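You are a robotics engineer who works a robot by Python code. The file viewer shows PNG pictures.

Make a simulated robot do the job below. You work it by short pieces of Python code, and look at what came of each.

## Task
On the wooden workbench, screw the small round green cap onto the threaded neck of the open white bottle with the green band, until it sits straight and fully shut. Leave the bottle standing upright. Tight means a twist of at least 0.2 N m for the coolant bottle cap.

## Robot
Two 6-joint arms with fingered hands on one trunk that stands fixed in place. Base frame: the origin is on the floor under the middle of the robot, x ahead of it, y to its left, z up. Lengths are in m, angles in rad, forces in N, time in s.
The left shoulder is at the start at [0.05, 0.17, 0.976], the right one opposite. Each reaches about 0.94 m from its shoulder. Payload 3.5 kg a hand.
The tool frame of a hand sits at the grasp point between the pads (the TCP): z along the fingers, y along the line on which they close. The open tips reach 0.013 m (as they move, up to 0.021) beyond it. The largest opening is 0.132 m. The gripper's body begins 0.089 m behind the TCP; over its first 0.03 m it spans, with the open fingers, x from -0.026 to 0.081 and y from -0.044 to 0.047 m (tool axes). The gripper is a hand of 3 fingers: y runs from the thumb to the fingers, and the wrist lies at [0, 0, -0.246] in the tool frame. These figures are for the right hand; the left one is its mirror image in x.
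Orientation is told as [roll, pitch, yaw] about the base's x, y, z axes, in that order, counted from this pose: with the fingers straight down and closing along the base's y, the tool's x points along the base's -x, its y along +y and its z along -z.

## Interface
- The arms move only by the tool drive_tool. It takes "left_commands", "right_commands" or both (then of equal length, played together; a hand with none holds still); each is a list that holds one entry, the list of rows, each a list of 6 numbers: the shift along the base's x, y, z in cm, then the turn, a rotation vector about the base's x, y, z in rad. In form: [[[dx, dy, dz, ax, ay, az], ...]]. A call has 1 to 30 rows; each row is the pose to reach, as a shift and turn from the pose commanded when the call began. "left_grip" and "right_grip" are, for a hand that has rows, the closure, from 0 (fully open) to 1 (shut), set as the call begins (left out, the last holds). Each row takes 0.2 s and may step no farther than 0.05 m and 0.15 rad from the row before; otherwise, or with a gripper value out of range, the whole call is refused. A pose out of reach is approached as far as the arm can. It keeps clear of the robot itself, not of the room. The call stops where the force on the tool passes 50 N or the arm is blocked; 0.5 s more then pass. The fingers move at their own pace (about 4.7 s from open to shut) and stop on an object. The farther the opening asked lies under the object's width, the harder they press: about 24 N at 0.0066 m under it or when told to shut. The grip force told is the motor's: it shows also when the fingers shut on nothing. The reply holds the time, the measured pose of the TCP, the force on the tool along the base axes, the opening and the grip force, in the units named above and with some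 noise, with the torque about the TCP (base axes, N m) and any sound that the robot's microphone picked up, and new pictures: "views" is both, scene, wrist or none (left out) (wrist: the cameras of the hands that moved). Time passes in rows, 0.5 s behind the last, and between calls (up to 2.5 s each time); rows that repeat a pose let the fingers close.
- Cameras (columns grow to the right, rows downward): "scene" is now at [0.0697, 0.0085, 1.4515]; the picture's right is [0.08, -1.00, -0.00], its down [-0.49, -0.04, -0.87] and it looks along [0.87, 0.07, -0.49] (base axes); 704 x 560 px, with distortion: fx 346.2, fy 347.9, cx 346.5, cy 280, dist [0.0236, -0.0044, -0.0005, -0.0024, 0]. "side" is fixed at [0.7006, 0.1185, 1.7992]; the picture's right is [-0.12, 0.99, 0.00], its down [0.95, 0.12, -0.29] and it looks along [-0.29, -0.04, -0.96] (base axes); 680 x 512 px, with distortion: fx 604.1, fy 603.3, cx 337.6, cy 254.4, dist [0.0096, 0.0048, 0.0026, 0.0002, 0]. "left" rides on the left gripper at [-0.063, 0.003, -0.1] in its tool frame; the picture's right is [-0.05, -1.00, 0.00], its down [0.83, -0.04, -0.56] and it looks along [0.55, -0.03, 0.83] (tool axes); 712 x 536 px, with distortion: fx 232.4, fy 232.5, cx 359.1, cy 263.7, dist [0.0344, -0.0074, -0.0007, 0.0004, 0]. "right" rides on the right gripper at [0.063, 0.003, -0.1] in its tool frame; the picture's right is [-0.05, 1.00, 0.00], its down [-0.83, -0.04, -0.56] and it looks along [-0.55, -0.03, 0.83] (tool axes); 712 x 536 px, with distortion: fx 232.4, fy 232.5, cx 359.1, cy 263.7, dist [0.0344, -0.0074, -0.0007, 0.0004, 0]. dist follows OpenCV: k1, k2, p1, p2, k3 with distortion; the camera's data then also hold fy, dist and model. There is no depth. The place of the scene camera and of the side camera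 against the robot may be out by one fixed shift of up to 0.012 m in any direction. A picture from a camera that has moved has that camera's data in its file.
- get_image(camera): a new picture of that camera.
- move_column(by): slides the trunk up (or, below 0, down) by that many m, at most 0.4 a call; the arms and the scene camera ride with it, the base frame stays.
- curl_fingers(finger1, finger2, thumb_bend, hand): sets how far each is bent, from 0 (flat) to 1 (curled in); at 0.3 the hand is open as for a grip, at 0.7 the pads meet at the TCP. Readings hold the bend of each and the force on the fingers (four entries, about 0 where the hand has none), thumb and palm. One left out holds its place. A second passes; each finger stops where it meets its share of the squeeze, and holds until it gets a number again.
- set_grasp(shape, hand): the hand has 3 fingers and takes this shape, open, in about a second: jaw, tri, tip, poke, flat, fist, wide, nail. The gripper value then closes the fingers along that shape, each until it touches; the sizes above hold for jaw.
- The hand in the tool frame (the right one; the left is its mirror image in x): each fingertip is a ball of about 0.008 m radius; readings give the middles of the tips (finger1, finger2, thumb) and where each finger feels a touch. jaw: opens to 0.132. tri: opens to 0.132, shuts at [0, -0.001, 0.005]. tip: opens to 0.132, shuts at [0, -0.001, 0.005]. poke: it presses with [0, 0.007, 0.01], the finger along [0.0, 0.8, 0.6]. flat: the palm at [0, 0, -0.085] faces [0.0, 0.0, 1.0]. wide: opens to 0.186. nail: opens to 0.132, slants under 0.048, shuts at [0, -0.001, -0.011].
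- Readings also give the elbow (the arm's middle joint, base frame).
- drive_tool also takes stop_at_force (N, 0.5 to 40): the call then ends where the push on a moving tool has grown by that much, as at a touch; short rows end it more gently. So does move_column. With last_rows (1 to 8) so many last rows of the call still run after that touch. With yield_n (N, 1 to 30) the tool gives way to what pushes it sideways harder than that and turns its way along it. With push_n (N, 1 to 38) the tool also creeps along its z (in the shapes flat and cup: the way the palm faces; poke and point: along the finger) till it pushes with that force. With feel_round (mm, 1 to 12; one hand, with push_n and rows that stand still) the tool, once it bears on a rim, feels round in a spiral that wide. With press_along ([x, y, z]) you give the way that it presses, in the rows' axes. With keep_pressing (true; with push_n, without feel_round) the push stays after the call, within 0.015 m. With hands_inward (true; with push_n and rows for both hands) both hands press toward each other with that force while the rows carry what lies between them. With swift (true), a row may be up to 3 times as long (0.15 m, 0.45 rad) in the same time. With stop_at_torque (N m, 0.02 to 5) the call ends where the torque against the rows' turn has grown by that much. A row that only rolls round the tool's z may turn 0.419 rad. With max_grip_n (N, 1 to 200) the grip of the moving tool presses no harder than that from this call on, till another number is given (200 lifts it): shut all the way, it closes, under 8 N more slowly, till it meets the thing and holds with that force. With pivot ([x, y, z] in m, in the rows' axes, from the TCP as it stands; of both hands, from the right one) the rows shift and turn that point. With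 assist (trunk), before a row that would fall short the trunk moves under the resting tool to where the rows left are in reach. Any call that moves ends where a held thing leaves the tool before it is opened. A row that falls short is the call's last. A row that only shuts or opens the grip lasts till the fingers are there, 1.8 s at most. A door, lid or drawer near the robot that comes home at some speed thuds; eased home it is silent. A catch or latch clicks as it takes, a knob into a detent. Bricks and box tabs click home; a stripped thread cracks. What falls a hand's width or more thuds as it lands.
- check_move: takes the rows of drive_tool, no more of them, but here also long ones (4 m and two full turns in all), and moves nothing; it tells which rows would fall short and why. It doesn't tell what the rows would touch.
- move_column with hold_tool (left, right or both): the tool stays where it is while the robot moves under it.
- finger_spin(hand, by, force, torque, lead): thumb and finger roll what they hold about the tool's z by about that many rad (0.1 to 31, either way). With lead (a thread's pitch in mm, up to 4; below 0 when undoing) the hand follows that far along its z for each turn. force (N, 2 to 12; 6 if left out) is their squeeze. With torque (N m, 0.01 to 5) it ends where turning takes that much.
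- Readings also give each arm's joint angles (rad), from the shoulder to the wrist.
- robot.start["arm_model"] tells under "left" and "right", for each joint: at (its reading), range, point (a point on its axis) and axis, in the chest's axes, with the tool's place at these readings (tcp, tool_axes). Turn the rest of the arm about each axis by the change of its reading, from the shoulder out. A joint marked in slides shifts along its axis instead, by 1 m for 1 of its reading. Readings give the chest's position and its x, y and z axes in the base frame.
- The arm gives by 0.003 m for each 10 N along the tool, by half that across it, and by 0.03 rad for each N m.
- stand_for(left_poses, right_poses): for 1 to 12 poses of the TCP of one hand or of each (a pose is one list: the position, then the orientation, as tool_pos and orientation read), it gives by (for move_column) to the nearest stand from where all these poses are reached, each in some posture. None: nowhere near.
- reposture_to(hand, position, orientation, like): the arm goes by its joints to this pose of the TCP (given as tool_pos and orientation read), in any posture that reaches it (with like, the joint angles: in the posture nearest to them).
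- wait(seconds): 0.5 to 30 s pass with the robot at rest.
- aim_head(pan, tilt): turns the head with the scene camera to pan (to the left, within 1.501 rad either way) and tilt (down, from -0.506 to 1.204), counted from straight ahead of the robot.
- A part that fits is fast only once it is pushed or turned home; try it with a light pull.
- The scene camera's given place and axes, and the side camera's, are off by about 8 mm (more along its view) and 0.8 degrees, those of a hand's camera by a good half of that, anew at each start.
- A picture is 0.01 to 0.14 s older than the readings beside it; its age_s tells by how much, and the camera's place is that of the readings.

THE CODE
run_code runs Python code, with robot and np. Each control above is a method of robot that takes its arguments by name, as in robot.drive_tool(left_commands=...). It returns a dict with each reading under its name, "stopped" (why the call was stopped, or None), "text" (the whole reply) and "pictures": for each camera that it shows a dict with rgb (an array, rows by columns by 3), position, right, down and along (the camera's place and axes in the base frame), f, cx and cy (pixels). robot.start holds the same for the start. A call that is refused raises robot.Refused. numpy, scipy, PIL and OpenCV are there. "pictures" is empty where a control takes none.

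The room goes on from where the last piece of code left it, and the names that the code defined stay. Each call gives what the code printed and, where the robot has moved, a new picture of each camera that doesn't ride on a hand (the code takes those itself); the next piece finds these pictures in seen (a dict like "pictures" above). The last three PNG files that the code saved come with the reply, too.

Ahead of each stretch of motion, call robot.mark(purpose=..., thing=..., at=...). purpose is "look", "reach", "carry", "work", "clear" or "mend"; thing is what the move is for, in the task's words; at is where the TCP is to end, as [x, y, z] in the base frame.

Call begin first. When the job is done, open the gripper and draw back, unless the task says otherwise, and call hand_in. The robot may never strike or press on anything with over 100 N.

Request:
begin()

```text
The code runs in /workdir/runs/start0.
t: 0.0
left_tool_pos: [0.4285, 0.0723, 0.5071]
left_orientation: [0.003, 0.0, -0.001]
left_force: [1.3, 0.6, -0.3]
left_moment: [0.0, 0.01, 0.01]
left_gripper_width: 0.1321
left_finger_force: 0.0
left_shape: jaw
left_bend: [0.3, 0.3, 0.3]
left_finger forces: [0.0, 0.1, 0.1, 0.0, 0.1, 0.1]
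left_fingertips: [[-0.0119, 0.074, 0.0048], [0.0127, 0.0739, 0.0048], [0.0, -0.0753, 0.0045]]
left_joint angles: [-0.25, 1.056, 0.0, 0.03, 0.0, -1.056, 1.82]
left_elbow: [0.3445, 0.0938, 0.8035]
right_tool_pos: [0.4388, -0.1698, 0.8933]
right_orientation: [-0.001, 0.0, 0.0]
right_force: [-0.2, 0.7, -0.2]
right_moment: [0.0, 0.02, 0.01]
right_gripper_width: 0.132
right_finger_force: 0.0
right_shape: jaw
right_bend: [0.3, 0.3, 0.3]
right_finger forces: [0.0, 0.0, 0.1, 0.0, 0.0, 0.0]
right_fingertips: [[0.0124, 0.0739, 0.006], [-0.0125, 0.0739, 0.0047], [-0.0005, -0.0753, 0.0042]]
right_joint angles: [0.0, 1.97, 0.0, 0.003, 0.0, -1.97, -1.571]
right_elbow: [0.3487, -0.1696, 1.1012]
trunk travel left (down, up): [-0.461, 0.249]
chest position: [-0.0006, 0.0013, 0.975]
chest axes: [[1.0, 0.0, 0.0001], [0.0, 1.0, 0.0001], [-0.0001, -0.0001, 1.0]]
head pan, tilt: [0.079, 0.513]
at 0 s; pictures: scene, side
```

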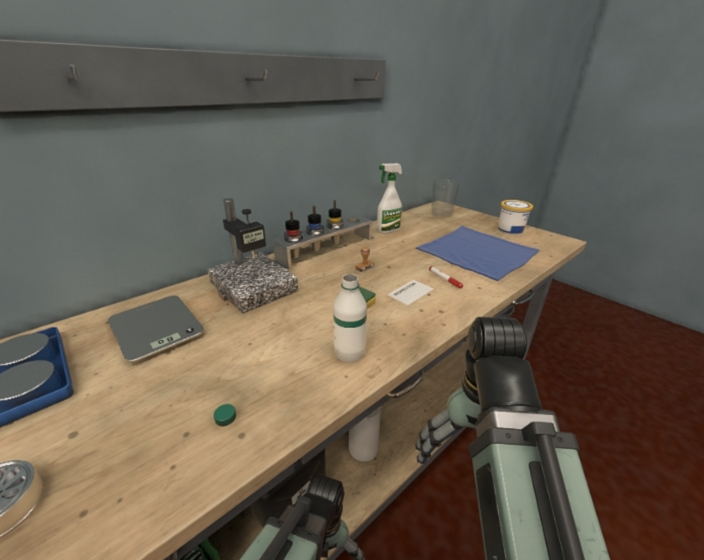

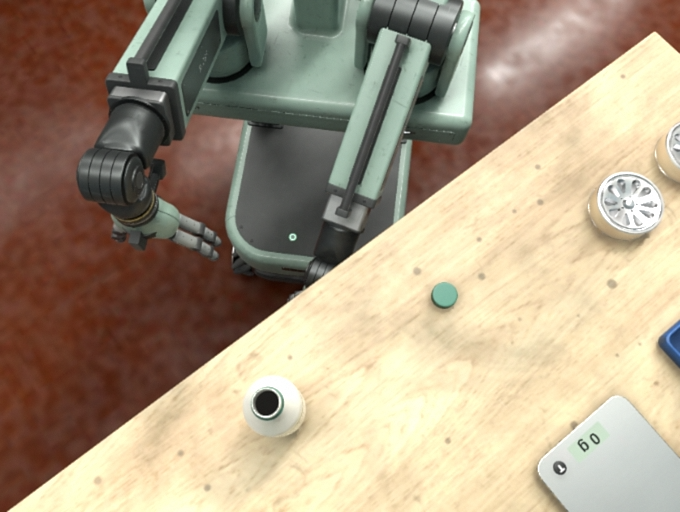

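```python
import json, cv2
from PIL import Image
s=robot.start
for k,v in s.items():
    if k not in('pictures','text'): print(k, v)
for c,p in s['pictures'].items():
    print(c,{k:(v if k!='rgb' else v.shape) for k,v in p.items()})
def crop(p,box,scale,name):
    im=Image.fromarray(np.asarray(p['rgb']).astype(np.uint8)).crop(box)
    im=im.resize((im.width*scale,im.height*scale),Image.BICUBIC); im.save(name)
crop(s['pictures']['scene'],(190,250,410,450),4,'a.png')
crop(s['pictures']['side'],(220,240,480,460),4,'b.png')
```

```text
stopped None
t 0.0
left_tool_pos [0.4285, 0.0723, 0.5071]
left_orientation [0.003, 0.0, -0.001]
left_force [1.3, 0.6, -0.3]
left_moment [0.0, 0.01, 0.01]
left_gripper_width 0.1321
left_finger_force 0.0
left_shape jaw
left_bend [0.3, 0.3, 0.3]
left_finger forces [0.0, 0.1, 0.1, 0.0, 0.1, 0.1]
left_fingertips [[-0.0119, 0.074, 0.0048], [0.0127, 0.0739, 0.0048], [0.0, -0.0753, 0.0045]]
left_joint angles [-0.25, 1.056, 0.0, 0.03, 0.0, -1.056, 1.82]
left_elbow [0.3445, 0.0938, 0.8035]
right_tool_pos [0.4388, -0.1698, 0.8933]
right_orientation [-0.001, 0.0, 0.0]
right_force [-0.2, 0.7, -0.2]
right_moment [0.0, 0.02, 0.01]
right_gripper_width 0.132
right_finger_force 0.0
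right_shape jaw
right_bend [0.3, 0.3, 0.3]
right_finger forces [0.0, 0.0, 0.1, 0.0, 0.0, 0.0]
right_fingertips [[0.0124, 0.0739, 0.006], [-0.0125, 0.0739, 0.0047], [-0.0005, -0.0753, 0.0042]]
right_joint angles [0.0, 1.97, 0.0, 0.003, 0.0, -1.97, -1.571]
right_elbow [0.3487, -0.1696, 1.1012]
trunk travel left (down, up) [-0.461, 0.249]
chest position [-0.0006, 0.0013, 0.975]
chest axes [[1.0, 0.0, 0.0001], [0.0, 1.0, 0.0001], [-0.0001, -0.0001, 1.0]]
head pan, tilt [0.079, 0.513]
arm_model {'left': {'at': [-0.24993, 1.05523, 0.00017, 0.02897, 0.0, -1.05523, 1.82073], 'range': [[-1.8675, 1.8675], [0.66323, 2.40855], [0.0, 0.0], [0.0, 0.27925], [-2.86234, 2.86234], [-2.00713, 2.00713], [-3.00197, 3.00197]], 'point': [[0.0501, 0.1701, -0.1293], [0.0501, 0.1701, 0.0007], [0.303, 0.1055, -0.1472], [0.3443, 0.095, -0.1714], [0.3443, 0.095, -0.1714], [0.4285, 0.0735, -0.2207], [0.4285, 0.0735, -0.2857]], 'axis': [[0.0001, 0.0001, 1.0], [-0.2474, -0.9689, 0.0001], [0.0, 0.0, 0.0], [0.843, -0.2153, -0.493], [-0.843, 0.2153, 0.493], [-0.2474, -0.9689, 0.0001], [0.0001, 0.0001, 1.0]], 'slides': [False, False, False, True, False, False, False], 'tcp': [0.4285, 0.0734, -0.467], 'tool_axes': [[-1.0, 0.0001, 0.0001], [0.0001, 1.0, -0.0001], [-0.0001, -0.0001, -1.0]]}, 'right': {'at': [0.0, 1.9703, 0.0, 0.00401, 0.0, -1.9703, -1.5708], 'range': [[-1.8675, 1.8675], [0.66323, 2.40855], [0.0, 0.0], [0.0, 0.27925], [-2.86234, 2.86234], [-2.00713, 2.00713], [-3.00197, 3.00197]], 'point': [[0.0501, -0.1699, -0.1293], [0.0501, -0.1699, 0.0007], [0.3265, -0.1699, 0.1174], [0.3486, -0.1699, 0.1267], [0.3486, -0.1699, 0.1267], [0.4407, -0.1699, 0.1656], [0.4407, -0.1699, 0.1006]], 'axis': [[-0.0001, -0.0001, -1.0], [0.0, -1.0, 0.0001], [0.0, 0.0, 0.0], [0.9213, 0.0, 0.3889], [0.9213, 0.0, 0.3889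], [0.0, -1.0, 0.0002], [-0.0001, -0.0002, -1.0]], 'slides': [False, False, False, True, False, False, False], 'tcp': [0.4407, -0.1699, -0.0808], 'tool_axes': [[-1.0, 0.0001, 0.0001], [0.0001, 1.0, -0.0002], [-0.0001, -0.0002, -1.0]]}}
scene {'position': array([0.0697, 0.0085, 1.4515]), 'right': array([ 7.79e-02, -9.97e-01, -1.00e-04]), 'down': array([-0.4897, -0.0382, -0.8711]), 'along': array([ 0.8684,  0.0679, -0.4912]), 'f': 346.2, 'cx': 346.5, 'cy': 280.0, 'fy': 347.9, 'dist': array([ 0.0236, -0.0044, -0.0005, -0.0024,  0.    ]), 'model': 'radial', 'age_s': 0.043, 'rgb': (560, 704, 3)}
right {'position': array([ 0.3781, -0.1656,  0.9944]), 'right': array([5.280e-02, 9.986e-01, 9.000e-04]), 'down': array([ 0.8304, -0.0444,  0.5554]), 'along': array([ 0.5546, -0.0286, -0.8317]), 'f': 232.4, 'cx': 359.1, 'cy': 263.7, 'fy': 232.5, 'dist': array([ 0.0344, -0.0074, -0.0007,  0.0004,  0.    ]), 'model': 'radial', 'age_s': 0.044, 'rgb': (536, 712, 3)}
left {'position': array([0.4899, 0.0761, 0.6068]), 'right': array([ 5.190e-02, -9.987e-01,  4.000e-04]), 'down': array([-0.8305, -0.0429,  0.5553]), 'along': array([-0.5546, -0.0291, -0.8316]), 'f': 232.4, 'cx': 359.1, 'cy': 263.7, 'fy': 232.5, 'dist': array([ 0.0344, -0.0074, -0.0007,  0.0004,  0.    ]), 'model': 'radial', 'age_s': 0.023, 'rgb': (536, 712, 3)}
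side {'position': array([0.7006, 0.1185, 1.7992]), 'right': array([-0.124 ,  0.9923,  0.    ]), 'down': array([ 0.9496,  0.1187, -0.2901]), 'along': array([-0.2878, -0.036 , -0.957 ]), 'f': 604.1, 'cx': 337.6, 'cy': 254.4, 'fy': 603.3, 'dist': array([0.0096, 0.0048, 0.0026, 0.0002, 0.    ]), 'model': 'radial', 'age_s': 0.098, 'rgb': (512, 680, 3)}
at 0 s; pictures: a.png, b.png
```

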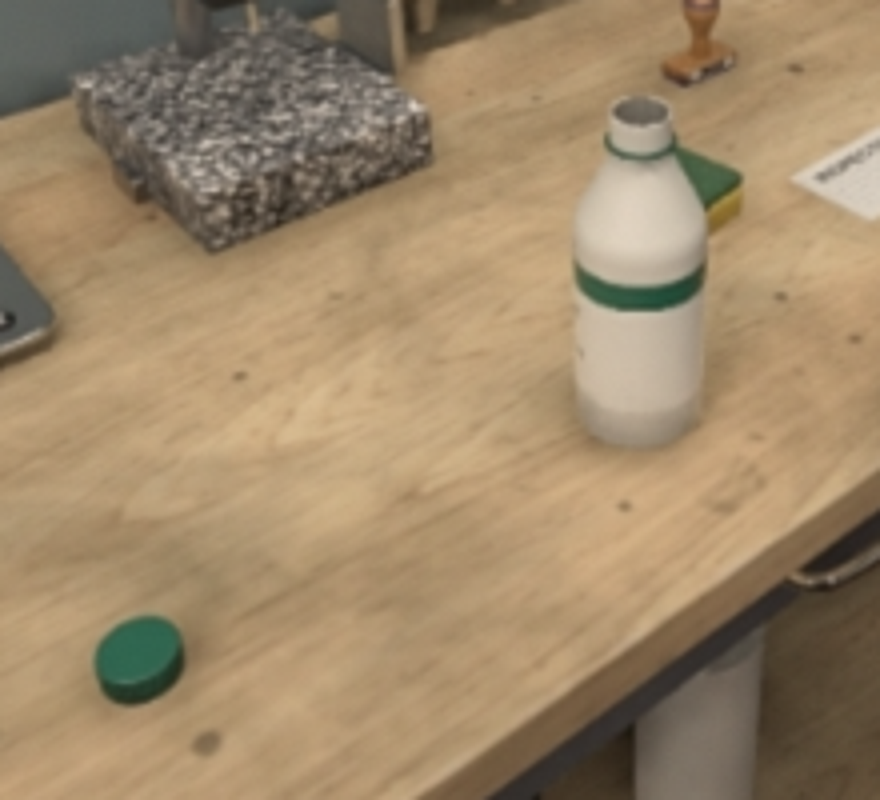

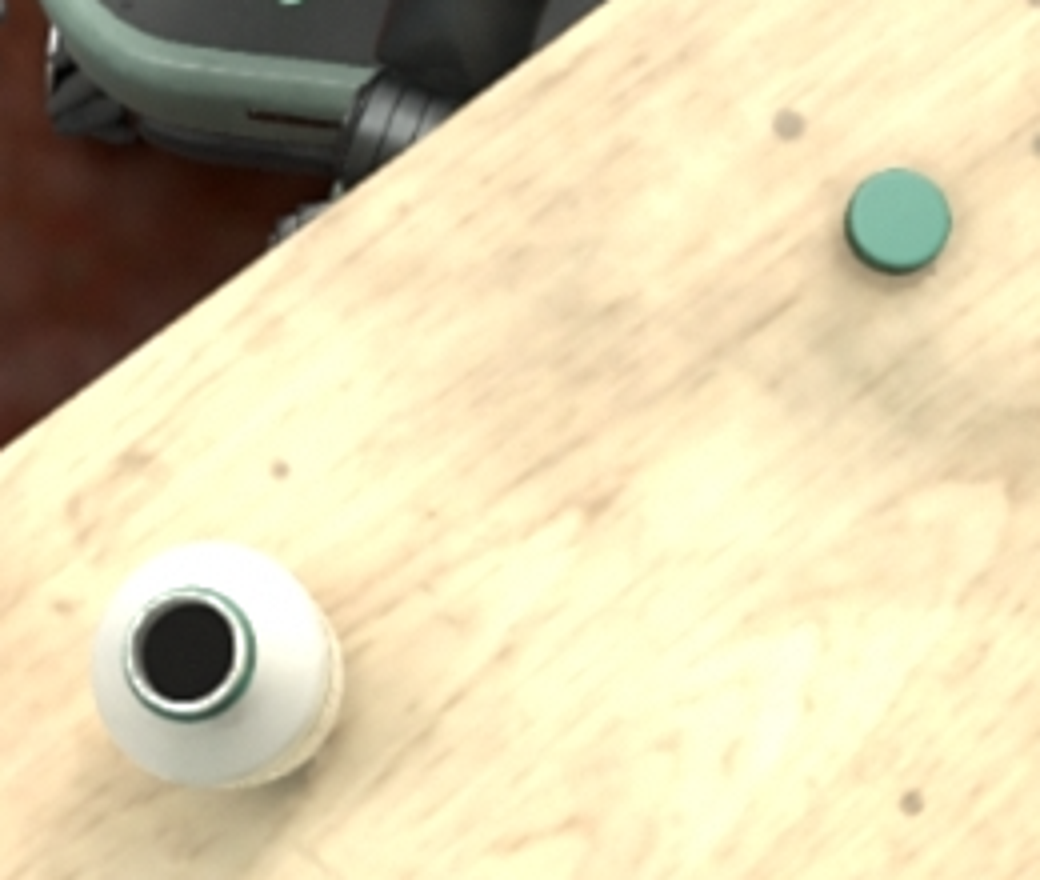

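```python
def ray(p,u,v):
    K=np.array([[p['f'],0,p['cx']],[0,p.get('fy',p['f']),p['cy']],[0,0,1]])
    xy=cv2.undistortPoints(np.array([[[u,v]]],float),K,np.array(p['dist'],float))[0,0]
    d=xy[0]*np.array(p['right'])+xy[1]*np.array(p['down'])+np.array(p['along'])
    return np.array(p['position'],float),d/np.linalg.norm(d)
def proj(p,X):
    X=np.atleast_2d(X)-np.array(p['position'])
    C=np.stack([X@np.array(p['right']),X@np.array(p['down']),X@np.array(p['along'])],1)
    K=np.array([[p['f'],0,p['cx']],[0,p.get('fy',p['f']),p['cy']],[0,0,1]])
    uv,_=cv2.projectPoints(C.astype(float),np.zeros(3),np.zeros(3),K,np.array(p['dist'],float))
    return uv[:,0]
def tri(*rs):
    A=np.zeros((3,3));b=np.zeros(3)
    for o,d in rs:
        M=np.eye(3)-np.outer(d,d);A+=M;b+=M@o
    X=np.linalg.solve(A,b)
    return X,[float(np.linalg.norm(np.cross(X-o,d))) for o,d in rs]
def onz(p,u,v,z):
    o,d=ray(p,u,v);return o+d*(z-o[2])/d[2]
np.set_printoptions(precision=4,suppress=True,linewidth=150)
P0=s['pictures'];sc=P0['scene'];sd=P0['side']
def cs(x,y):return (190+(x+.5)/4-.5,250+(y+.5)/4-.5)
def cd(x,y):return (220+(x+.5)/4-.5,240+(y+.5)/4-.5)
print('cap top',tri(ray(sc,*cs(139,651)),ray(sd,*cd(899,217))))
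print('mouth',tri(ray(sc,*cs(641,111)),ray(sd,*cd(185,651))))
print('spot1',tri(ray(sc,*cs(206,743)),ray(sd,*cd(789,124))))
print('spot2',tri(ray(sc,*cs(625,506)),ray(sd,*cd(280,469))))
print('spot3',tri(ray(sc,*cs(239,376)),ray(sd,*cd(911,802))))
Image.fromarray(P0['left']['rgb']).save('a.png');Image.fromarray(P0['right']['rgb']).save('b.png')
crop(sc,(150,300,620,560),3,'c.png')
```

```text
cap top (array([0.4803, 0.2536, 0.9391]), [0.005782196784056796, 0.005782196784056818])
mouth (array([0.6727, 0.0424, 1.1179]), [0.006500783858546767, 0.00650078385854678])
spot1 (array([0.4465, 0.2126, 0.9262]), [0.006242922186625559, 0.006242922186625597])
spot2 (array([0.598 , 0.0437, 0.926 ]), [0.007331877860289049, 0.007331877860289025])
spot3 (array([0.6827, 0.2757, 0.926 ]), [0.006960829830226609, 0.006960829830226549])
at 0 s; pictures: a.png, b.png, c.png
```

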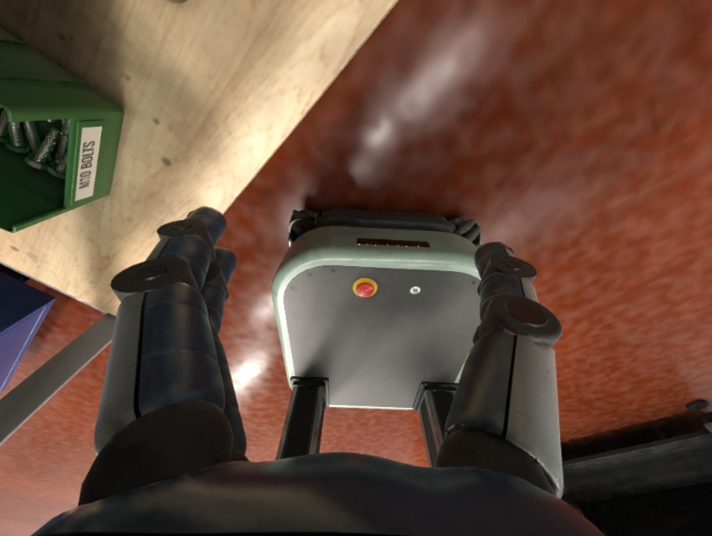

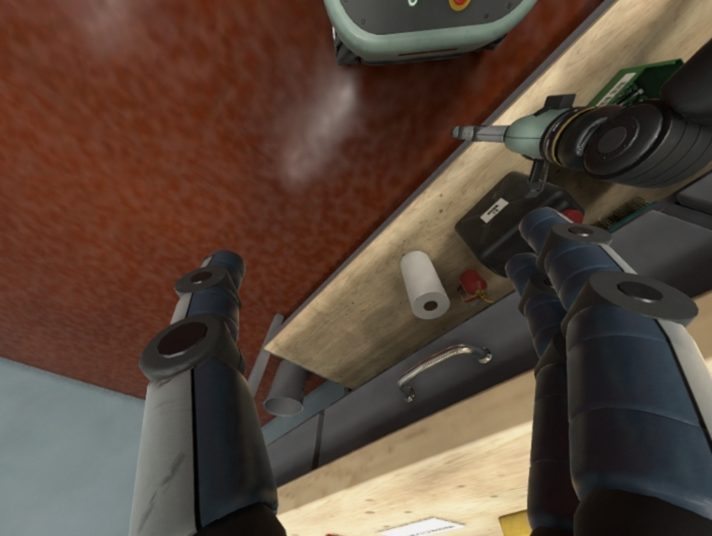

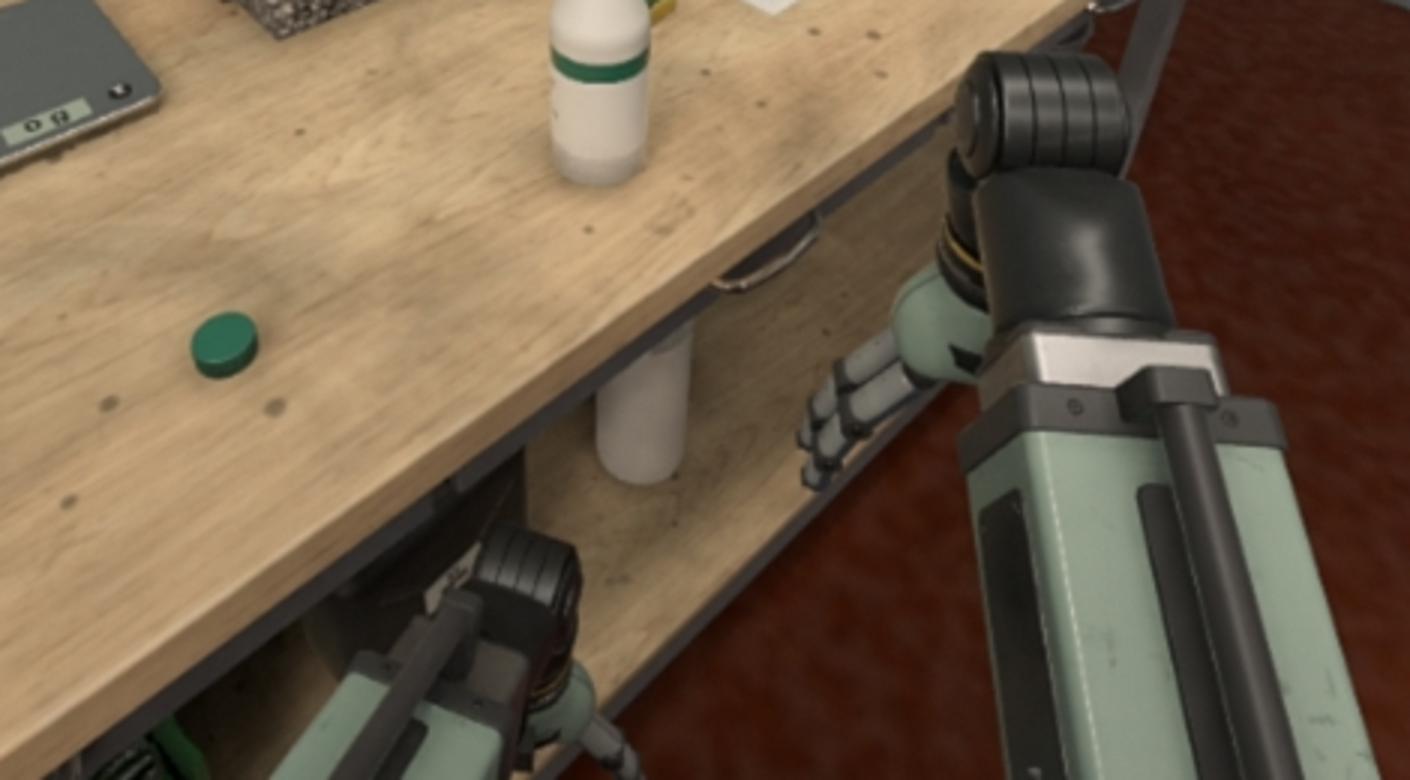

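```python
zt=0.926
for uv in [(8,511),(220,352),(372,240),(654,32)]: print('side edge',onz(sd,*uv,zt))
def c3(x,y):return (150+(x+.5)/3-.5,300+(y+.5)/3-.5)
for uv in [c3(0,738),c3(500,392),c3(1000,45),(585,241)]: print('scene edge',onz(sc,*uv,zt))
print('cap dia side',np.linalg.norm(onz(sd,*cd(848,217),0.939)-onz(sd,*cd(951,217),0.939)))
print('neck dia side',np.linalg.norm(onz(sd,*cd(129,651),1.118)-onz(sd,*cd(243,651),1.118)))
print('body dia side',np.linalg.norm(onz(sd,*cd(92,665),1.05)-onz(sd,*cd(332,665),1.05)))
# bottle profile in scene
B=np.array([0.6727,0.0424])
def onbot(x,y):
    o,d=ray(sc,*cs(x,y)); t=(B[0]-o[0])/d[0]; return o+t*d
for nm,a,b in [('neck',(610,115),(672,115)),('ring',(603,145),(677,145)),('should',(574,225),(708,225)),('band',(575,272),(706,272)),('bottom',(578,412),(701,412))]:
    A_,B_=onbot(*a),onbot(*b);print(nm,(A_+B_)/2,np.linalg.norm(A_-B_))
print('sponge',onz(sc,*cs(742,210),zt),onz(sc,*cs(708,235),zt),onz(sc,*cs(680,150),zt+.028))
print('card',onz(sc,390,294,zt),onz(sc,408,305,zt),'pen',onz(sc,461,286,zt))
pr=P0['right']
print('handle',tri(ray(sc,*c3(735,288)),ray(pr,470,350)),tri(ray(sc,*c3(815,232)),ray(pr,402,380)))
crop(sd,(60,0,480,330),3,'a.png')
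help(robot)
```

```text
side edge [ 0.8455 -0.3051  0.926 ]
side edge [ 0.6045 -0.064   0.926 ]
side edge [0.4088 0.1347 0.926 ]
side edge [-0.0211  0.5688  0.926 ]
scene edge [0.28  0.281 0.926]
scene edge [0.4647 0.0919 0.926 ]
scene edge [ 0.8429 -0.2904  0.926 ]
scene edge [ 1.3699 -0.8053  0.926 ]
cap dia side 0.037516126927452376
neck dia side 0.031197733987379985
body dia side 0.07211662206684064
neck [0.6727 0.0489 1.1144] 0.031081559759462262
ring [0.6727 0.0493 1.0971] 0.03756043425895979
should [0.6727 0.0487 1.0489] 0.07031711501829845
band [0.6727 0.0488 1.019 ] 0.07014450072250315
bottom [0.6727 0.0489 0.9224] 0.07009640453155798
sponge [ 0.8808 -0.0079  0.926 ] [0.8482 0.0149 0.926 ] [0.9115 0.0371 0.954 ]
card [ 0.9269 -0.0504  0.926 ] [ 0.8734 -0.0978  0.926 ] pen [ 0.989  -0.2639  0.926 ]
handle (array([ 0.628 , -0.053 ,  0.8291]), [0.010803237070288558, 0.010803237070288536]) (array([ 0.722 , -0.1248,  0.8048]), [0.007555327482832342, 0.0075553274828324985])
Help on Robot in module __main__ object:

class Robot(builtins.object)
 |  Methods defined here:
 |
 |  __getattr__(self, name)
 |
 |  __init__(self)
 |      Initialize self.  See help(type(self)) for accurate signature.
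 |
 |  ----------------------------------------------------------------------
 |  Data descriptors defined here:
 |
 |  __dict__
 |      dictionary for instance variables
 |
 |  __weakref__
 |      list of weak references to the object
 |
 |  ----------------------------------------------------------------------
 |  Data and other attributes defined here:
 |
 |  Refused = <class '__main__.Refused'>
at 0 s; pictures: a.png
```

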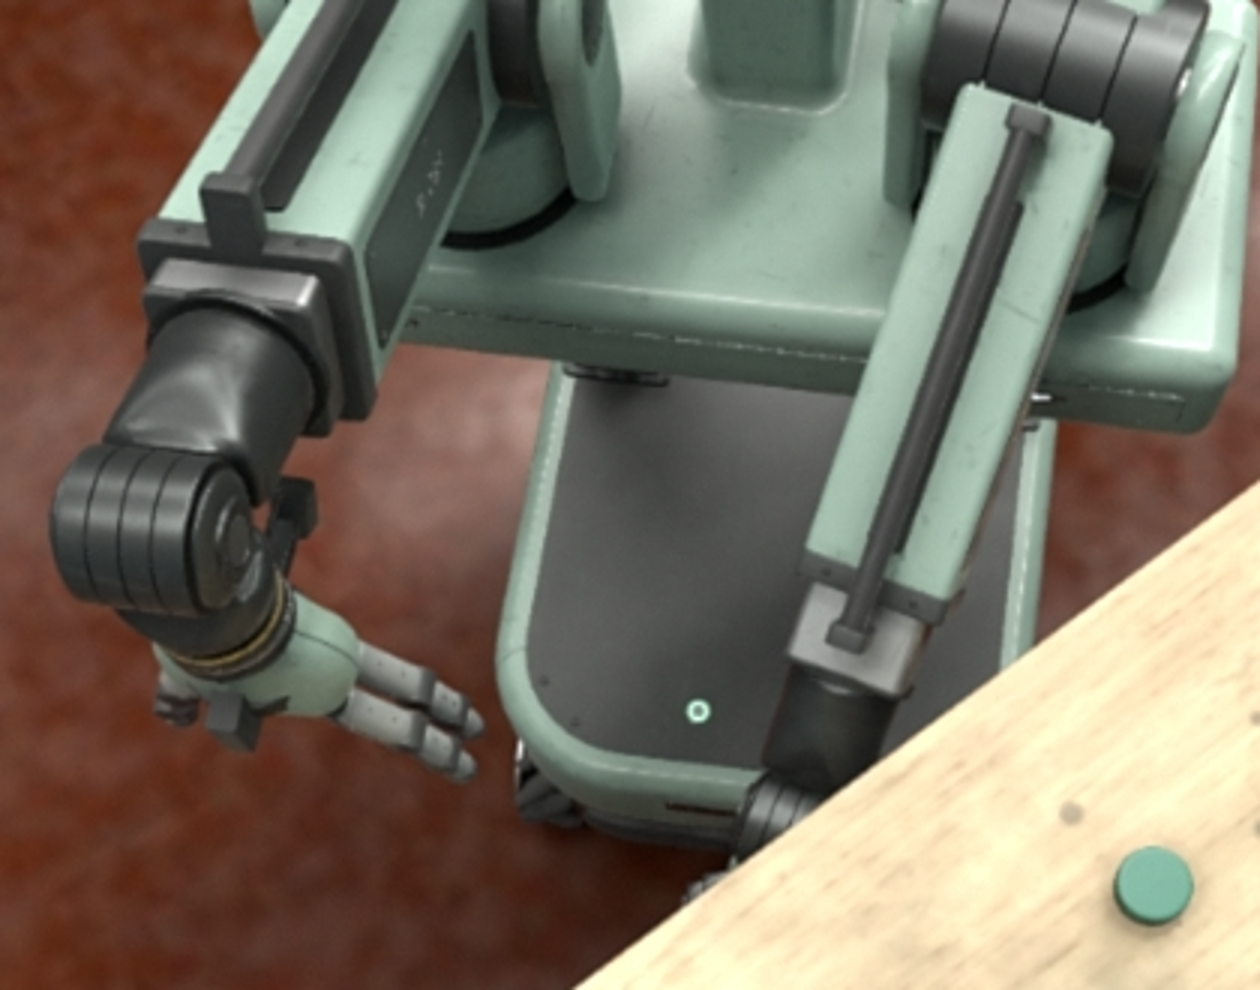

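```python
from scipy.spatial.transform import Rotation as Ro, Slerp
R00=np.diag([-1.,1,-1])
def Rof(o): return Ro.from_euler('xyz',o).as_matrix()@R00
def oof(R): return Ro.from_matrix(R@R00.T).as_euler('xyz')
def ease(n):
    t=np.arange(1,n+1)/n; return t*t*(3-2*t)
def bez(P,t):
    P=[np.array(p,float) for p in P]
    while len(P)>1: P=[a*(1-t)+b*t for a,b in zip(P[:-1],P[1:])]
    return P[0]
def slerp(Ra,Rb,t): return Ro.from_rotvec(Ro.from_matrix(Rb@Ra.T).as_rotvec()*t).as_matrix()@Ra
def rows_of(p0,R0,poses):
    return [[*map(float,(p-p0)*100),*map(float,Ro.from_matrix(R@R0.T).as_rotvec())] for p,R in poses]
def steps(p0,R0,poses):
    q=[(p0,R0)]+list(poses)
    return max(np.linalg.norm(a[0]-b[0]) for a,b in zip(q,q[1:])),max(Ro.from_matrix(a[1]@b[1].T).magnitude() for a,b in zip(q,q[1:]))
def handpts(p,R,side):
    sx=1 if side=='right' else -1
    L=[([0,0.074,0.005],.022),([0,-0.075,0.005],.012),([0,.06,-.045],.03),([0,-.06,-.045],.02),([0,0,-.11],.05),([sx*.063,0,-.105],.025),([0,0,-.17],.045),([0,0,-.246],.06)]
    return [(p+R@np.array(a),r) for a,r in L]
def benchd(X):
    h=(0.54-X[0]-X[1])/2**.5; v=X[2]-zt
    return np.hypot(max(h,0),max(v,0)) if (h>0 or v>0) else max(h,v)
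pL0=np.array(s['left_tool_pos']);RL0=Rof([0,0,0]);pR0=np.array(s['right_tool_pos']);RR0=Rof([0,0,0])
a=np.radians(60);dirR=np.array([np.cos(a),np.sin(a),0])
RR1=np.stack([[0,0,1],np.cross(dirR,[0,0,1]),dirR],1)
Bc=np.array([0.6727,0.045,1.0])
pR1=Bc-0.2*dirR+[0,0,0.02]
n=26;e=ease(n)
w0=pR0-0.246*RR0[:,2];w1=pR1-0.246*dirR
PR=[];PL=[]
for t in e:
    R=slerp(RR0,RR1,t);w=bez([w0,[0.455,-0.33,1.13],w1],t);PR.append((w+0.246*R[:,2],R))
    PL.append((bez([pL0,[0.385,-0.05,0.507],[0.42,-0.065,0.55],[0.412,-0.055,0.82]],t),Rof([0,0,0.6*t])))
print(steps(pL0,RL0,PL),steps(pR0,RR0,PR))
for (pl,Rl),(pr_,Rr) in list(zip(PL,PR))[::2]:
    hl=handpts(pl,Rl,'left');hr=handpts(pr_,Rr,'right')
    print(pl,pr_,'bench %.3f %.3f'%(min(benchd(x)-r for x,r in hl),min(benchd(x)-r for x,r in hr)),'mutual %.3f'%min(np.linalg.norm(x-y)-r-q for x,r in hl for y,q in hr),'rad %.3f %.3f'%(np.linalg.norm(hl[-1][0]-[.05,.17,.976]),np.linalg.norm(hr[-1][0]-[.05,-.17,.976])))
rl=rows_of(pL0,RL0,PL);rr=rows_of(pR0,RR0,PR)
print(robot.check_move(left_commands=[rl],right_commands=[rr])['text'])
print('chest corner',onz(sd,466,140,0.80),onz(sd,468,122,0.85))
print(robot.stand_for(left_poses=[[0.48,0.2536,0.945,0,0,1.1],[0.673,0.045,1.17,0,0,1.1]],right_poses=[[*Bc,*oof(RR1)]]))
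```

```text
(np.float64(0.026397042753140358), 0.034547109695038714) (np.float64(0.017831344148604805), 0.1392742778018717)
[0.4279 0.0707 0.5071] [ 0.438  -0.1695  0.8932] bench -0.045 0.117 mutual 0.133 rad 0.450 0.422
[0.424  0.0592 0.5073] [ 0.4321 -0.1668  0.893 ] bench -0.033 0.117 mutual 0.124 rad 0.449 0.423
[0.418  0.0397 0.5084] [ 0.423  -0.1604  0.8944] bench -0.014 0.114 mutual 0.112 rad 0.449 0.424
[0.412  0.0166 0.5122] [ 0.4147 -0.1493  0.8997] bench 0.005 0.108 mutual 0.102 rad 0.449 0.427
[ 0.4079 -0.0063  0.5208] [ 0.4112 -0.134   0.9107] bench 0.022 0.096 mutual 0.100 rad 0.450 0.431
[ 0.4062 -0.026   0.5367] [ 0.416  -0.1172  0.928 ] bench 0.034 0.084 mutual 0.104 rad 0.450 0.434
[ 0.4069 -0.041   0.5623] [ 0.4308 -0.1028  0.9497] bench 0.042 0.078 mutual 0.071 rad 0.447 0.437
[ 0.409  -0.0507  0.5984] [ 0.4545 -0.0942  0.9726] bench 0.046 0.079 mutual 0.039 rad 0.442 0.439
[ 0.4113 -0.0558  0.6442] [ 0.4837 -0.0935  0.9928] bench 0.046 0.084 mutual 0.009 rad 0.435 0.440
[ 0.4129 -0.0575  0.6961] [ 0.514  -0.0997  1.0075] bench 0.045 0.087 mutual -0.012 rad 0.430 0.440
[ 0.4132 -0.0571  0.7479] [ 0.5407 -0.1101  1.0159] bench 0.044 0.087 mutual -0.007 rad 0.429 0.439
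[ 0.4127 -0.056   0.7911] [ 0.5606 -0.1206  1.0193] bench 0.043 0.084 mutual 0.018 rad 0.432 0.438
[ 0.4121 -0.0551  0.8165] [ 0.5713 -0.1273  1.02  ] bench 0.043 0.082 mutual 0.038 rad 0.435 0.437
left hand would fall short: row 17, 18, 19, 20 (row 17: the arm would meet the other arm; short by 0.009 m and 0.017 rad; another posture of the arm reaches the last pose; with assist the robot looks for a place from which the rows are in reach)
right hand would fall short: row 5, 6, 7, 8, 9, 10, 11, 12, 13, 14, 15, 16, 17, 18, 19, 20, 21, 22, 23, 24, 25 (row 5: joint 3, 5 at its end (1 is at the shoulder); short by 0.006 m and 0.087 rad; another posture of the arm reaches the last pose; with assist the robot looks for a place from which the rows are in reach)
left fingertips at the last pose, as now bent (base frame): [[0.38, 0.014, 0.816], [0.36, 0.0, 0.816], [0.454, -0.116, 0.817]]
right fingertips at the last pose, as now bent (base frame): [[0.641, -0.161, 1.033], [0.641, -0.161, 1.009], [0.512, -0.087, 1.021]]
chest corner [0.1528 0.2873 0.8   ] [0.1446 0.2801 0.85  ]
solution.py:74: UserWarning: Gimbal lock detected. Setting third angle to zero since it is not possible to uniquely determine all angles.
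{'stopped': None, 'text': 'by: None', 'by': None, 'pictures': {}}
at 0 s; pictures: scene, side
```

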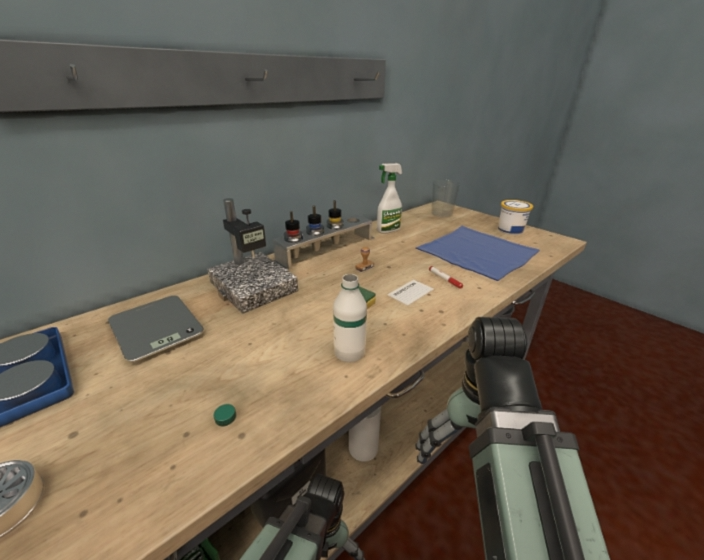

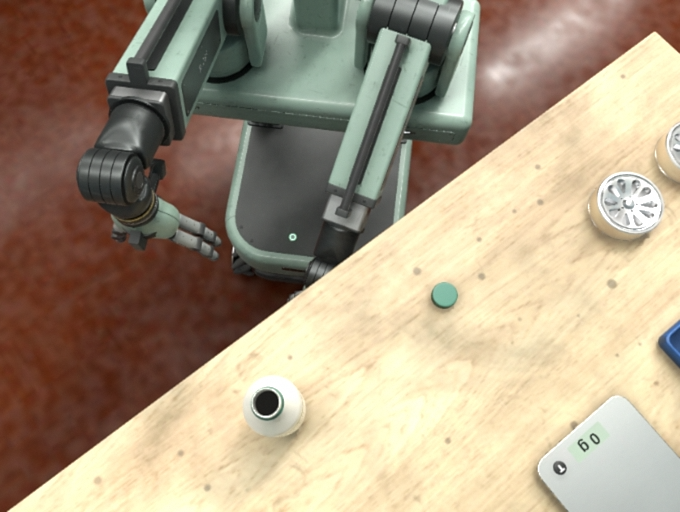

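```python
from scipy.optimize import least_squares
import warnings;warnings.filterwarnings('ignore')
AM=s['arm_model']
def fk(side,q,ch=0.975):
    m=AM[side];T=np.eye(4)
    for i in range(7):
        d=q[i]-m['at'][i];ax=np.array(m['axis'][i]);pt=np.array(m['point'][i]);M=np.eye(4)
        if np.linalg.norm(ax)<.5: continue
        ax=ax/np.linalg.norm(ax)
        if m['slides'][i]: M[:3,3]=ax*d
        else:
            R=Ro.from_rotvec(ax*d).as_matrix();M[:3,:3]=R;M[:3,3]=pt-R@pt
        T=T@M
    return T[:3,:3]@np.array(m['tcp'])+T[:3,3]+[0,0,ch],T[:3,:3]@np.array(m['tool_axes']).T
def ik(side,p,R,q0,ch=0.975):
    idx=[0,1,3,4,5,6]
    def f(x):
        q=np.zeros(7);q[idx]=x;a,b=fk(side,q,ch)
        return np.r_[a-p,0.3*Ro.from_matrix(b@R.T).as_rotvec()]
    r=least_squares(f,np.array(q0,float)[idx]);q=np.zeros(7);q[idx]=r.x;return q
qR0=np.array(AM['right']['at']);qL0=np.array(AM['left']['at'])
q=qR0
for p,R in PR: q=ik('right',p,R,q)
qR1=q;print(qR1)
print('grasp',ik('right',Bc,RR1,qR1,1.175))
print('cap',ik('left',np.array([0.48,0.2536,0.945]),Rof([0,0,1.1]),qL0,1.175))
print('neck',ik('left',np.array([0.673,0.045,1.17]),Rof([0,0,1.1]),qL0,1.175))
print(oof(RR1),Rof(oof(RR1))-RR1)
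print(robot.stand_for(left_poses=[[0.48,0.2536,0.945,0,0,1.1],[0.673,0.045,1.17,0,0,1.1]]))
print(robot.stand_for(left_poses=[[0.48,0.2536,0.945,0,0,1.1]]))
print(robot.stand_for(left_poses=[[0.673,0.045,1.17,0,0,1.1]]))
print(robot.stand_for(right_poses=[[*map(float,Bc),*map(float,oof(RR1))]]))
```

```text
[ 0.4059  1.6724  0.      0.017   1.559  -1.4537  0.1023]
grasp [-0.0032  1.2326  0.      0.1094  1.7616 -1.0767 -0.3865]
cap [ 0.1919  1.6066  0.      0.0182 -0.0001 -1.6065  2.479 ]
neck [-0.1982  1.933   0.      0.2593 -0.0001 -1.9329  2.8691]
[2.0944 1.5708 0.    ] [[-0. -0.  0.]
 [ 0.  0. -0.]
 [-0.  0.  0.]]
{'stopped': None, 'text': 'by: None', 'by': None, 'pictures': {}}
{'stopped': None, 'text': 'by: 0.1', 'by': 0.1, 'pictures': {}}
{'stopped': None, 'text': 'by: None', 'by': None, 'pictures': {}}
{'stopped': None, 'text': 'by: 0.0', 'by': 0.0, 'pictures': {}}
at 0 s; pictures: scene, side
```

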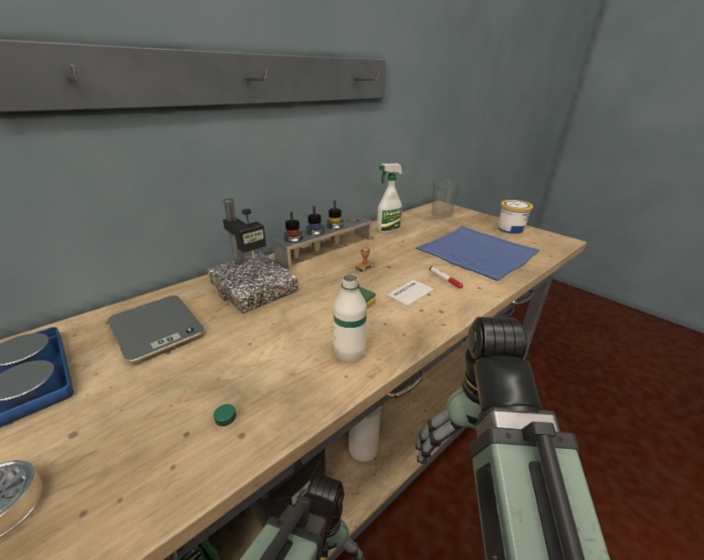

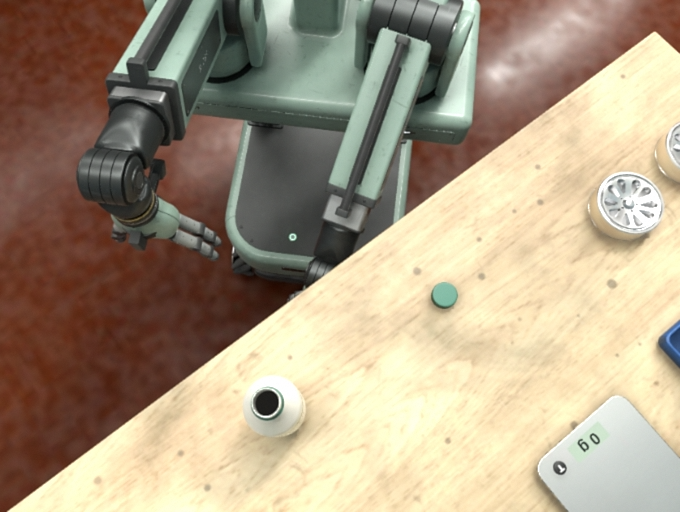

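```python
for z in (1.15,1.13,1.1,1.05,0.95): print(z,robot.stand_for(left_poses=[[0.673,0.045,z,0,0,0.0]])['by'],robot.stand_for(left_poses=[[0.673,0.045,z,0,0,1.1]])['by'])
print(robot.check_move(left_commands=[rows_of(pL0,RL0,[(np.array([0.55,0.15,0.6]),Rof([0,0,1.1])),(np.array([0.673,0.045,1.17-0.23]),Rof([0,0,1.1]))])])['text'])
n=28;PR=[];PL=[]
def sm(x): x=np.clip(x,0,1);return x*x*(3-2*x)
pf,Rf=fk('right',qR0);offR=pR0-pf
for k in range(1,n+1):
    u=k/n;t=sm(u)
    q=qR0+(qR1-qR0)*np.array([sm(u/0.6),t,0,t,t,t,t]);q[5]+=0.35*np.sin(np.pi*t)
    p,R=fk('right',q);PR.append((p+offR*(1-t),R))
    PL.append((bez([pL0,[0.385,-0.05,0.507],[0.42,-0.065,0.55],[0.412,-0.055,0.79]],t),Rof([0,0,0.6*t])))
print(steps(pL0,RL0,PL),steps(pR0,RR0,PR))
for (pl,Rl),(pr_,Rr) in list(zip(PL,PR))[1::2]:
    hl=handpts(pl,Rl,'left');hr=handpts(pr_,Rr,'right')
    print(pl,pr_,'bench %.3f %.3f'%(min(benchd(x)-r for x,r in hl),min(benchd(x)-r for x,r in hr)),'mutual %.3f'%min(np.linalg.norm(x-y)-r-q for x,r in hl for y,q in hr))
rl=rows_of(pL0,RL0,PL);rr=rows_of(pR0,RR0,PR)
print(robot.check_move(left_commands=[rl],right_commands=[rr])['text'])
```

```text
1.15 None None
1.13 None None
1.1 0.2 0.2
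1.05 0.2 0.2
0.95 0.2 0.2
every row is in reach
left fingertips at the last pose, as now bent (base frame): [[0.612, 0.09, 0.936], [0.602, 0.069, 0.936], [0.74, 0.012, 0.937]]
(np.float64(0.022057998124112174), 0.03208819241982508) (np.float64(0.015651391639373357), 0.15458568751991542)
[0.4266 0.067  0.5071] [ 0.4445 -0.1709  0.8918] bench -0.041 0.112 mutual 0.131
[0.422  0.0529 0.5075] [ 0.4603 -0.1735  0.8886] bench -0.027 0.099 mutual 0.128
[0.4162 0.0333 0.5091] [ 0.4842 -0.1772  0.8868] bench -0.009 0.079 mutual 0.135
[0.4109 0.0116 0.5133] [ 0.513  -0.1824  0.8895] bench 0.009 0.059 mutual 0.157
[ 0.4075 -0.0093  0.5218] [ 0.5422 -0.1893  0.8982] bench 0.024 0.046 mutual 0.190
[ 0.4062 -0.0273  0.5364] [ 0.5671 -0.1963  0.9121] bench 0.035 0.048 mutual 0.172
[ 0.4069 -0.041   0.5585] [ 0.5848 -0.1991  0.9285] bench 0.042 0.062 mutual 0.150
[ 0.4089 -0.0502  0.5888] [ 0.5946 -0.1918  0.9454] bench 0.046 0.073 mutual 0.124
[ 0.411  -0.0553  0.6265] [ 0.5971 -0.1728  0.9621] bench 0.046 0.075 mutual 0.095
[ 0.4126 -0.0574  0.6693] [ 0.5935 -0.1552  0.9786] bench 0.046 0.073 mutual 0.070
[ 0.4132 -0.0574  0.713 ] [ 0.5868 -0.142   0.9943] bench 0.044 0.077 mutual 0.052
[ 0.413  -0.0564  0.7519] [ 0.5797 -0.1337  1.0076] bench 0.043 0.079 mutual 0.039
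[ 0.4123 -0.0554  0.7796] [ 0.5746 -0.1295  1.0167] bench 0.043 0.081 mutual 0.034
[ 0.412 -0.055  0.79 ] [ 0.5727 -0.1282  1.02  ] bench 0.042 0.082 mutual 0.032
every row is in reach
left fingertips at the last pose, as now bent (base frame): [[0.38, 0.014, 0.786], [0.36, 0.0, 0.786], [0.454, -0.116, 0.787]]
right fingertips at the last pose, as now bent (base frame): [[0.641, -0.161, 1.033], [0.641, -0.161, 1.009], [0.512, -0.087, 1.021]]
at 0 s; pictures: scene, side
```

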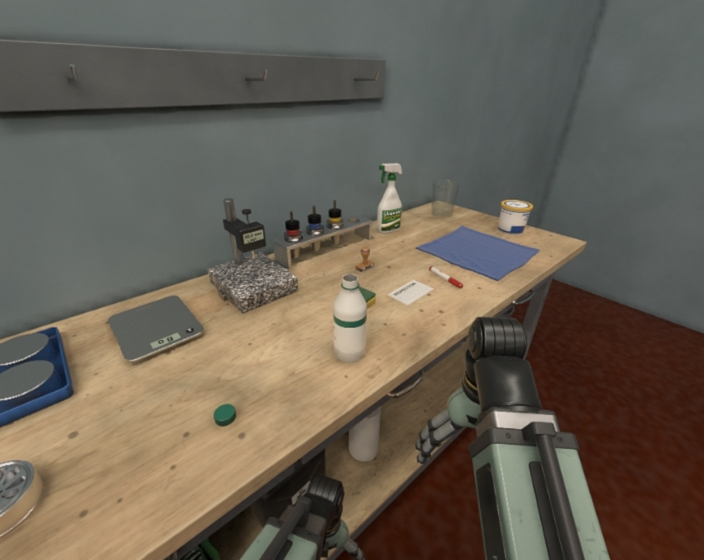

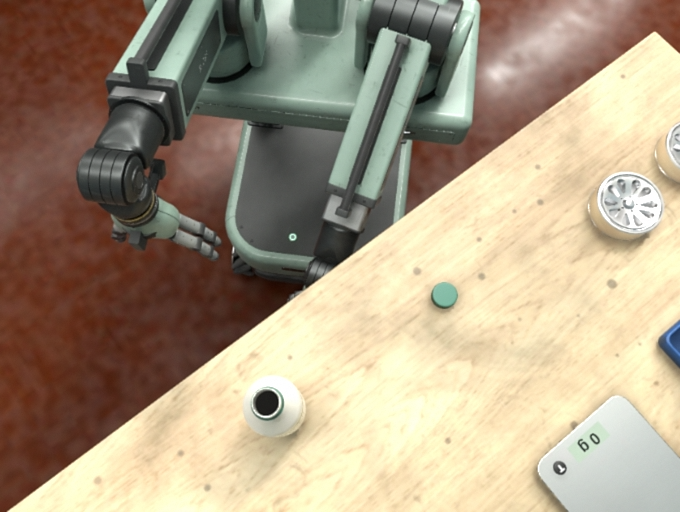

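```python
pR1=Bc-0.23*dirR+[0,0,0.02];qR1=ik('right',pR1,RR1,qR1)
n=30;PR=[];PL=[]
for k in range(1,n+1):
    u=k/n;t=sm(u)
    q=qR0+(qR1-qR0)*np.array([sm(u/0.7),t,0,t,t,t,t]);q[5]+=0.3*np.sin(np.pi*t)
    p,R=fk('right',q);PR.append((p+offR*(1-t),R))
    PL.append((bez([pL0,[0.385,-0.05,0.507],[0.42,-0.065,0.55],[0.412,-0.055,0.77]],t),Rof([0,0,0.6*t])))
print(steps(pL0,RL0,PL),steps(pR0,RR0,PR))
rl=rows_of(pL0,RL0,PL);rr=rows_of(pR0,RR0,PR)
ck=robot.check_move(left_commands=[rl],right_commands=[rr])['text'];print(ck)
cmd={'left':(pL0,RL0),'right':(pR0,RR0)};LOG=[]
if ck.startswith('every row'):
    robot.mark(purpose='reach',thing='green cap',at=[0.412,-0.055,0.77])
    r=robot.drive_tool(left_commands=[rl],right_commands=[rr],left_grip=0.55,views='wrist');LOG.append(r)
    print(r['text']);cmd={'left':PL[-1],'right':PR[-1]}
    Image.fromarray(r['pictures']['left']['rgb']).save('a.png');Image.fromarray(r['pictures']['right']['rgb']).save('b.png')
```

```text
(np.float64(0.01899136966314947), 0.029955555555555582) (np.float64(0.01264390293977898), 0.14356835051302969)
every row is in reach
left fingertips at the last pose, as now bent (base frame): [[0.38, 0.014, 0.766], [0.36, 0.0, 0.766], [0.454, -0.116, 0.767]]
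right fingertips at the last pose, as now bent (base frame): [[0.626, -0.187, 1.033], [0.626, -0.187, 1.009], [0.497, -0.113, 1.021]]
t: 6.8
left_tool_pos: [0.4126, -0.055, 0.7698]
left_orientation: [-0.002, 0.001, 0.604]
left_force: [-0.8, -0.4, -0.8]
left_moment: [0.03, 0.01, -0.02]
left_gripper_width: 0.0597
left_finger_force: 0.0
left_shape: jaw
left_bend: [0.52, 0.52, 0.52]
left_finger forces: [0.0, 0.0, 0.0, 0.0, 0.1, 0.1]
left_fingertips: [[-0.0122, 0.0381, 0.0052], [0.0119, 0.0381, 0.0048], [-0.0007, -0.0383, 0.0043]]
left_joint angles: [-0.553, 1.669, 0.0, 0.009, 0.0, -1.667, 2.726]
left_elbow: [0.3271, -0.0024, 1.0062]
right_tool_pos: [0.56, -0.1551, 1.021]
right_orientation: [2.834, 1.565, 0.74]
right_force: [0.5, -0.4, 0.2]
right_moment: [0.01, 0.02, 0.0]
right_gripper_width: 0.132
right_finger_force: 0.2
right_shape: jaw
right_bend: [0.3, 0.3, 0.3]
right_finger forces: [0.1, 0.0, 0.0, 0.0, 0.1, 0.0]
right_fingertips: [[0.0124, 0.0739, 0.006], [-0.0125, 0.0739, 0.0047], [-0.0005, -0.0753, 0.0042]]
right_joint angles: [0.473, 1.674, 0.0, 0.016, 1.569, -1.52, 0.101]
right_elbow: [0.3476, -0.3193, 1.0097]
left joints allow a turn about the tool's z of: [5.585, -0.175]
right joints allow a turn about the tool's z of: [2.793, -2.967]
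trunk travel left (down, up): [-0.461, 0.249]
chest position: [-0.0006, 0.001, 0.975]
chest axes: [[1.0, 0.0, 0.0001], [0.0, 1.0, 0.0004], [-0.0001, -0.0004, 1.0]]
head pan, tilt: [0.079, 0.513]
at 7 s; pictures: scene, side, a.png, b.png
```

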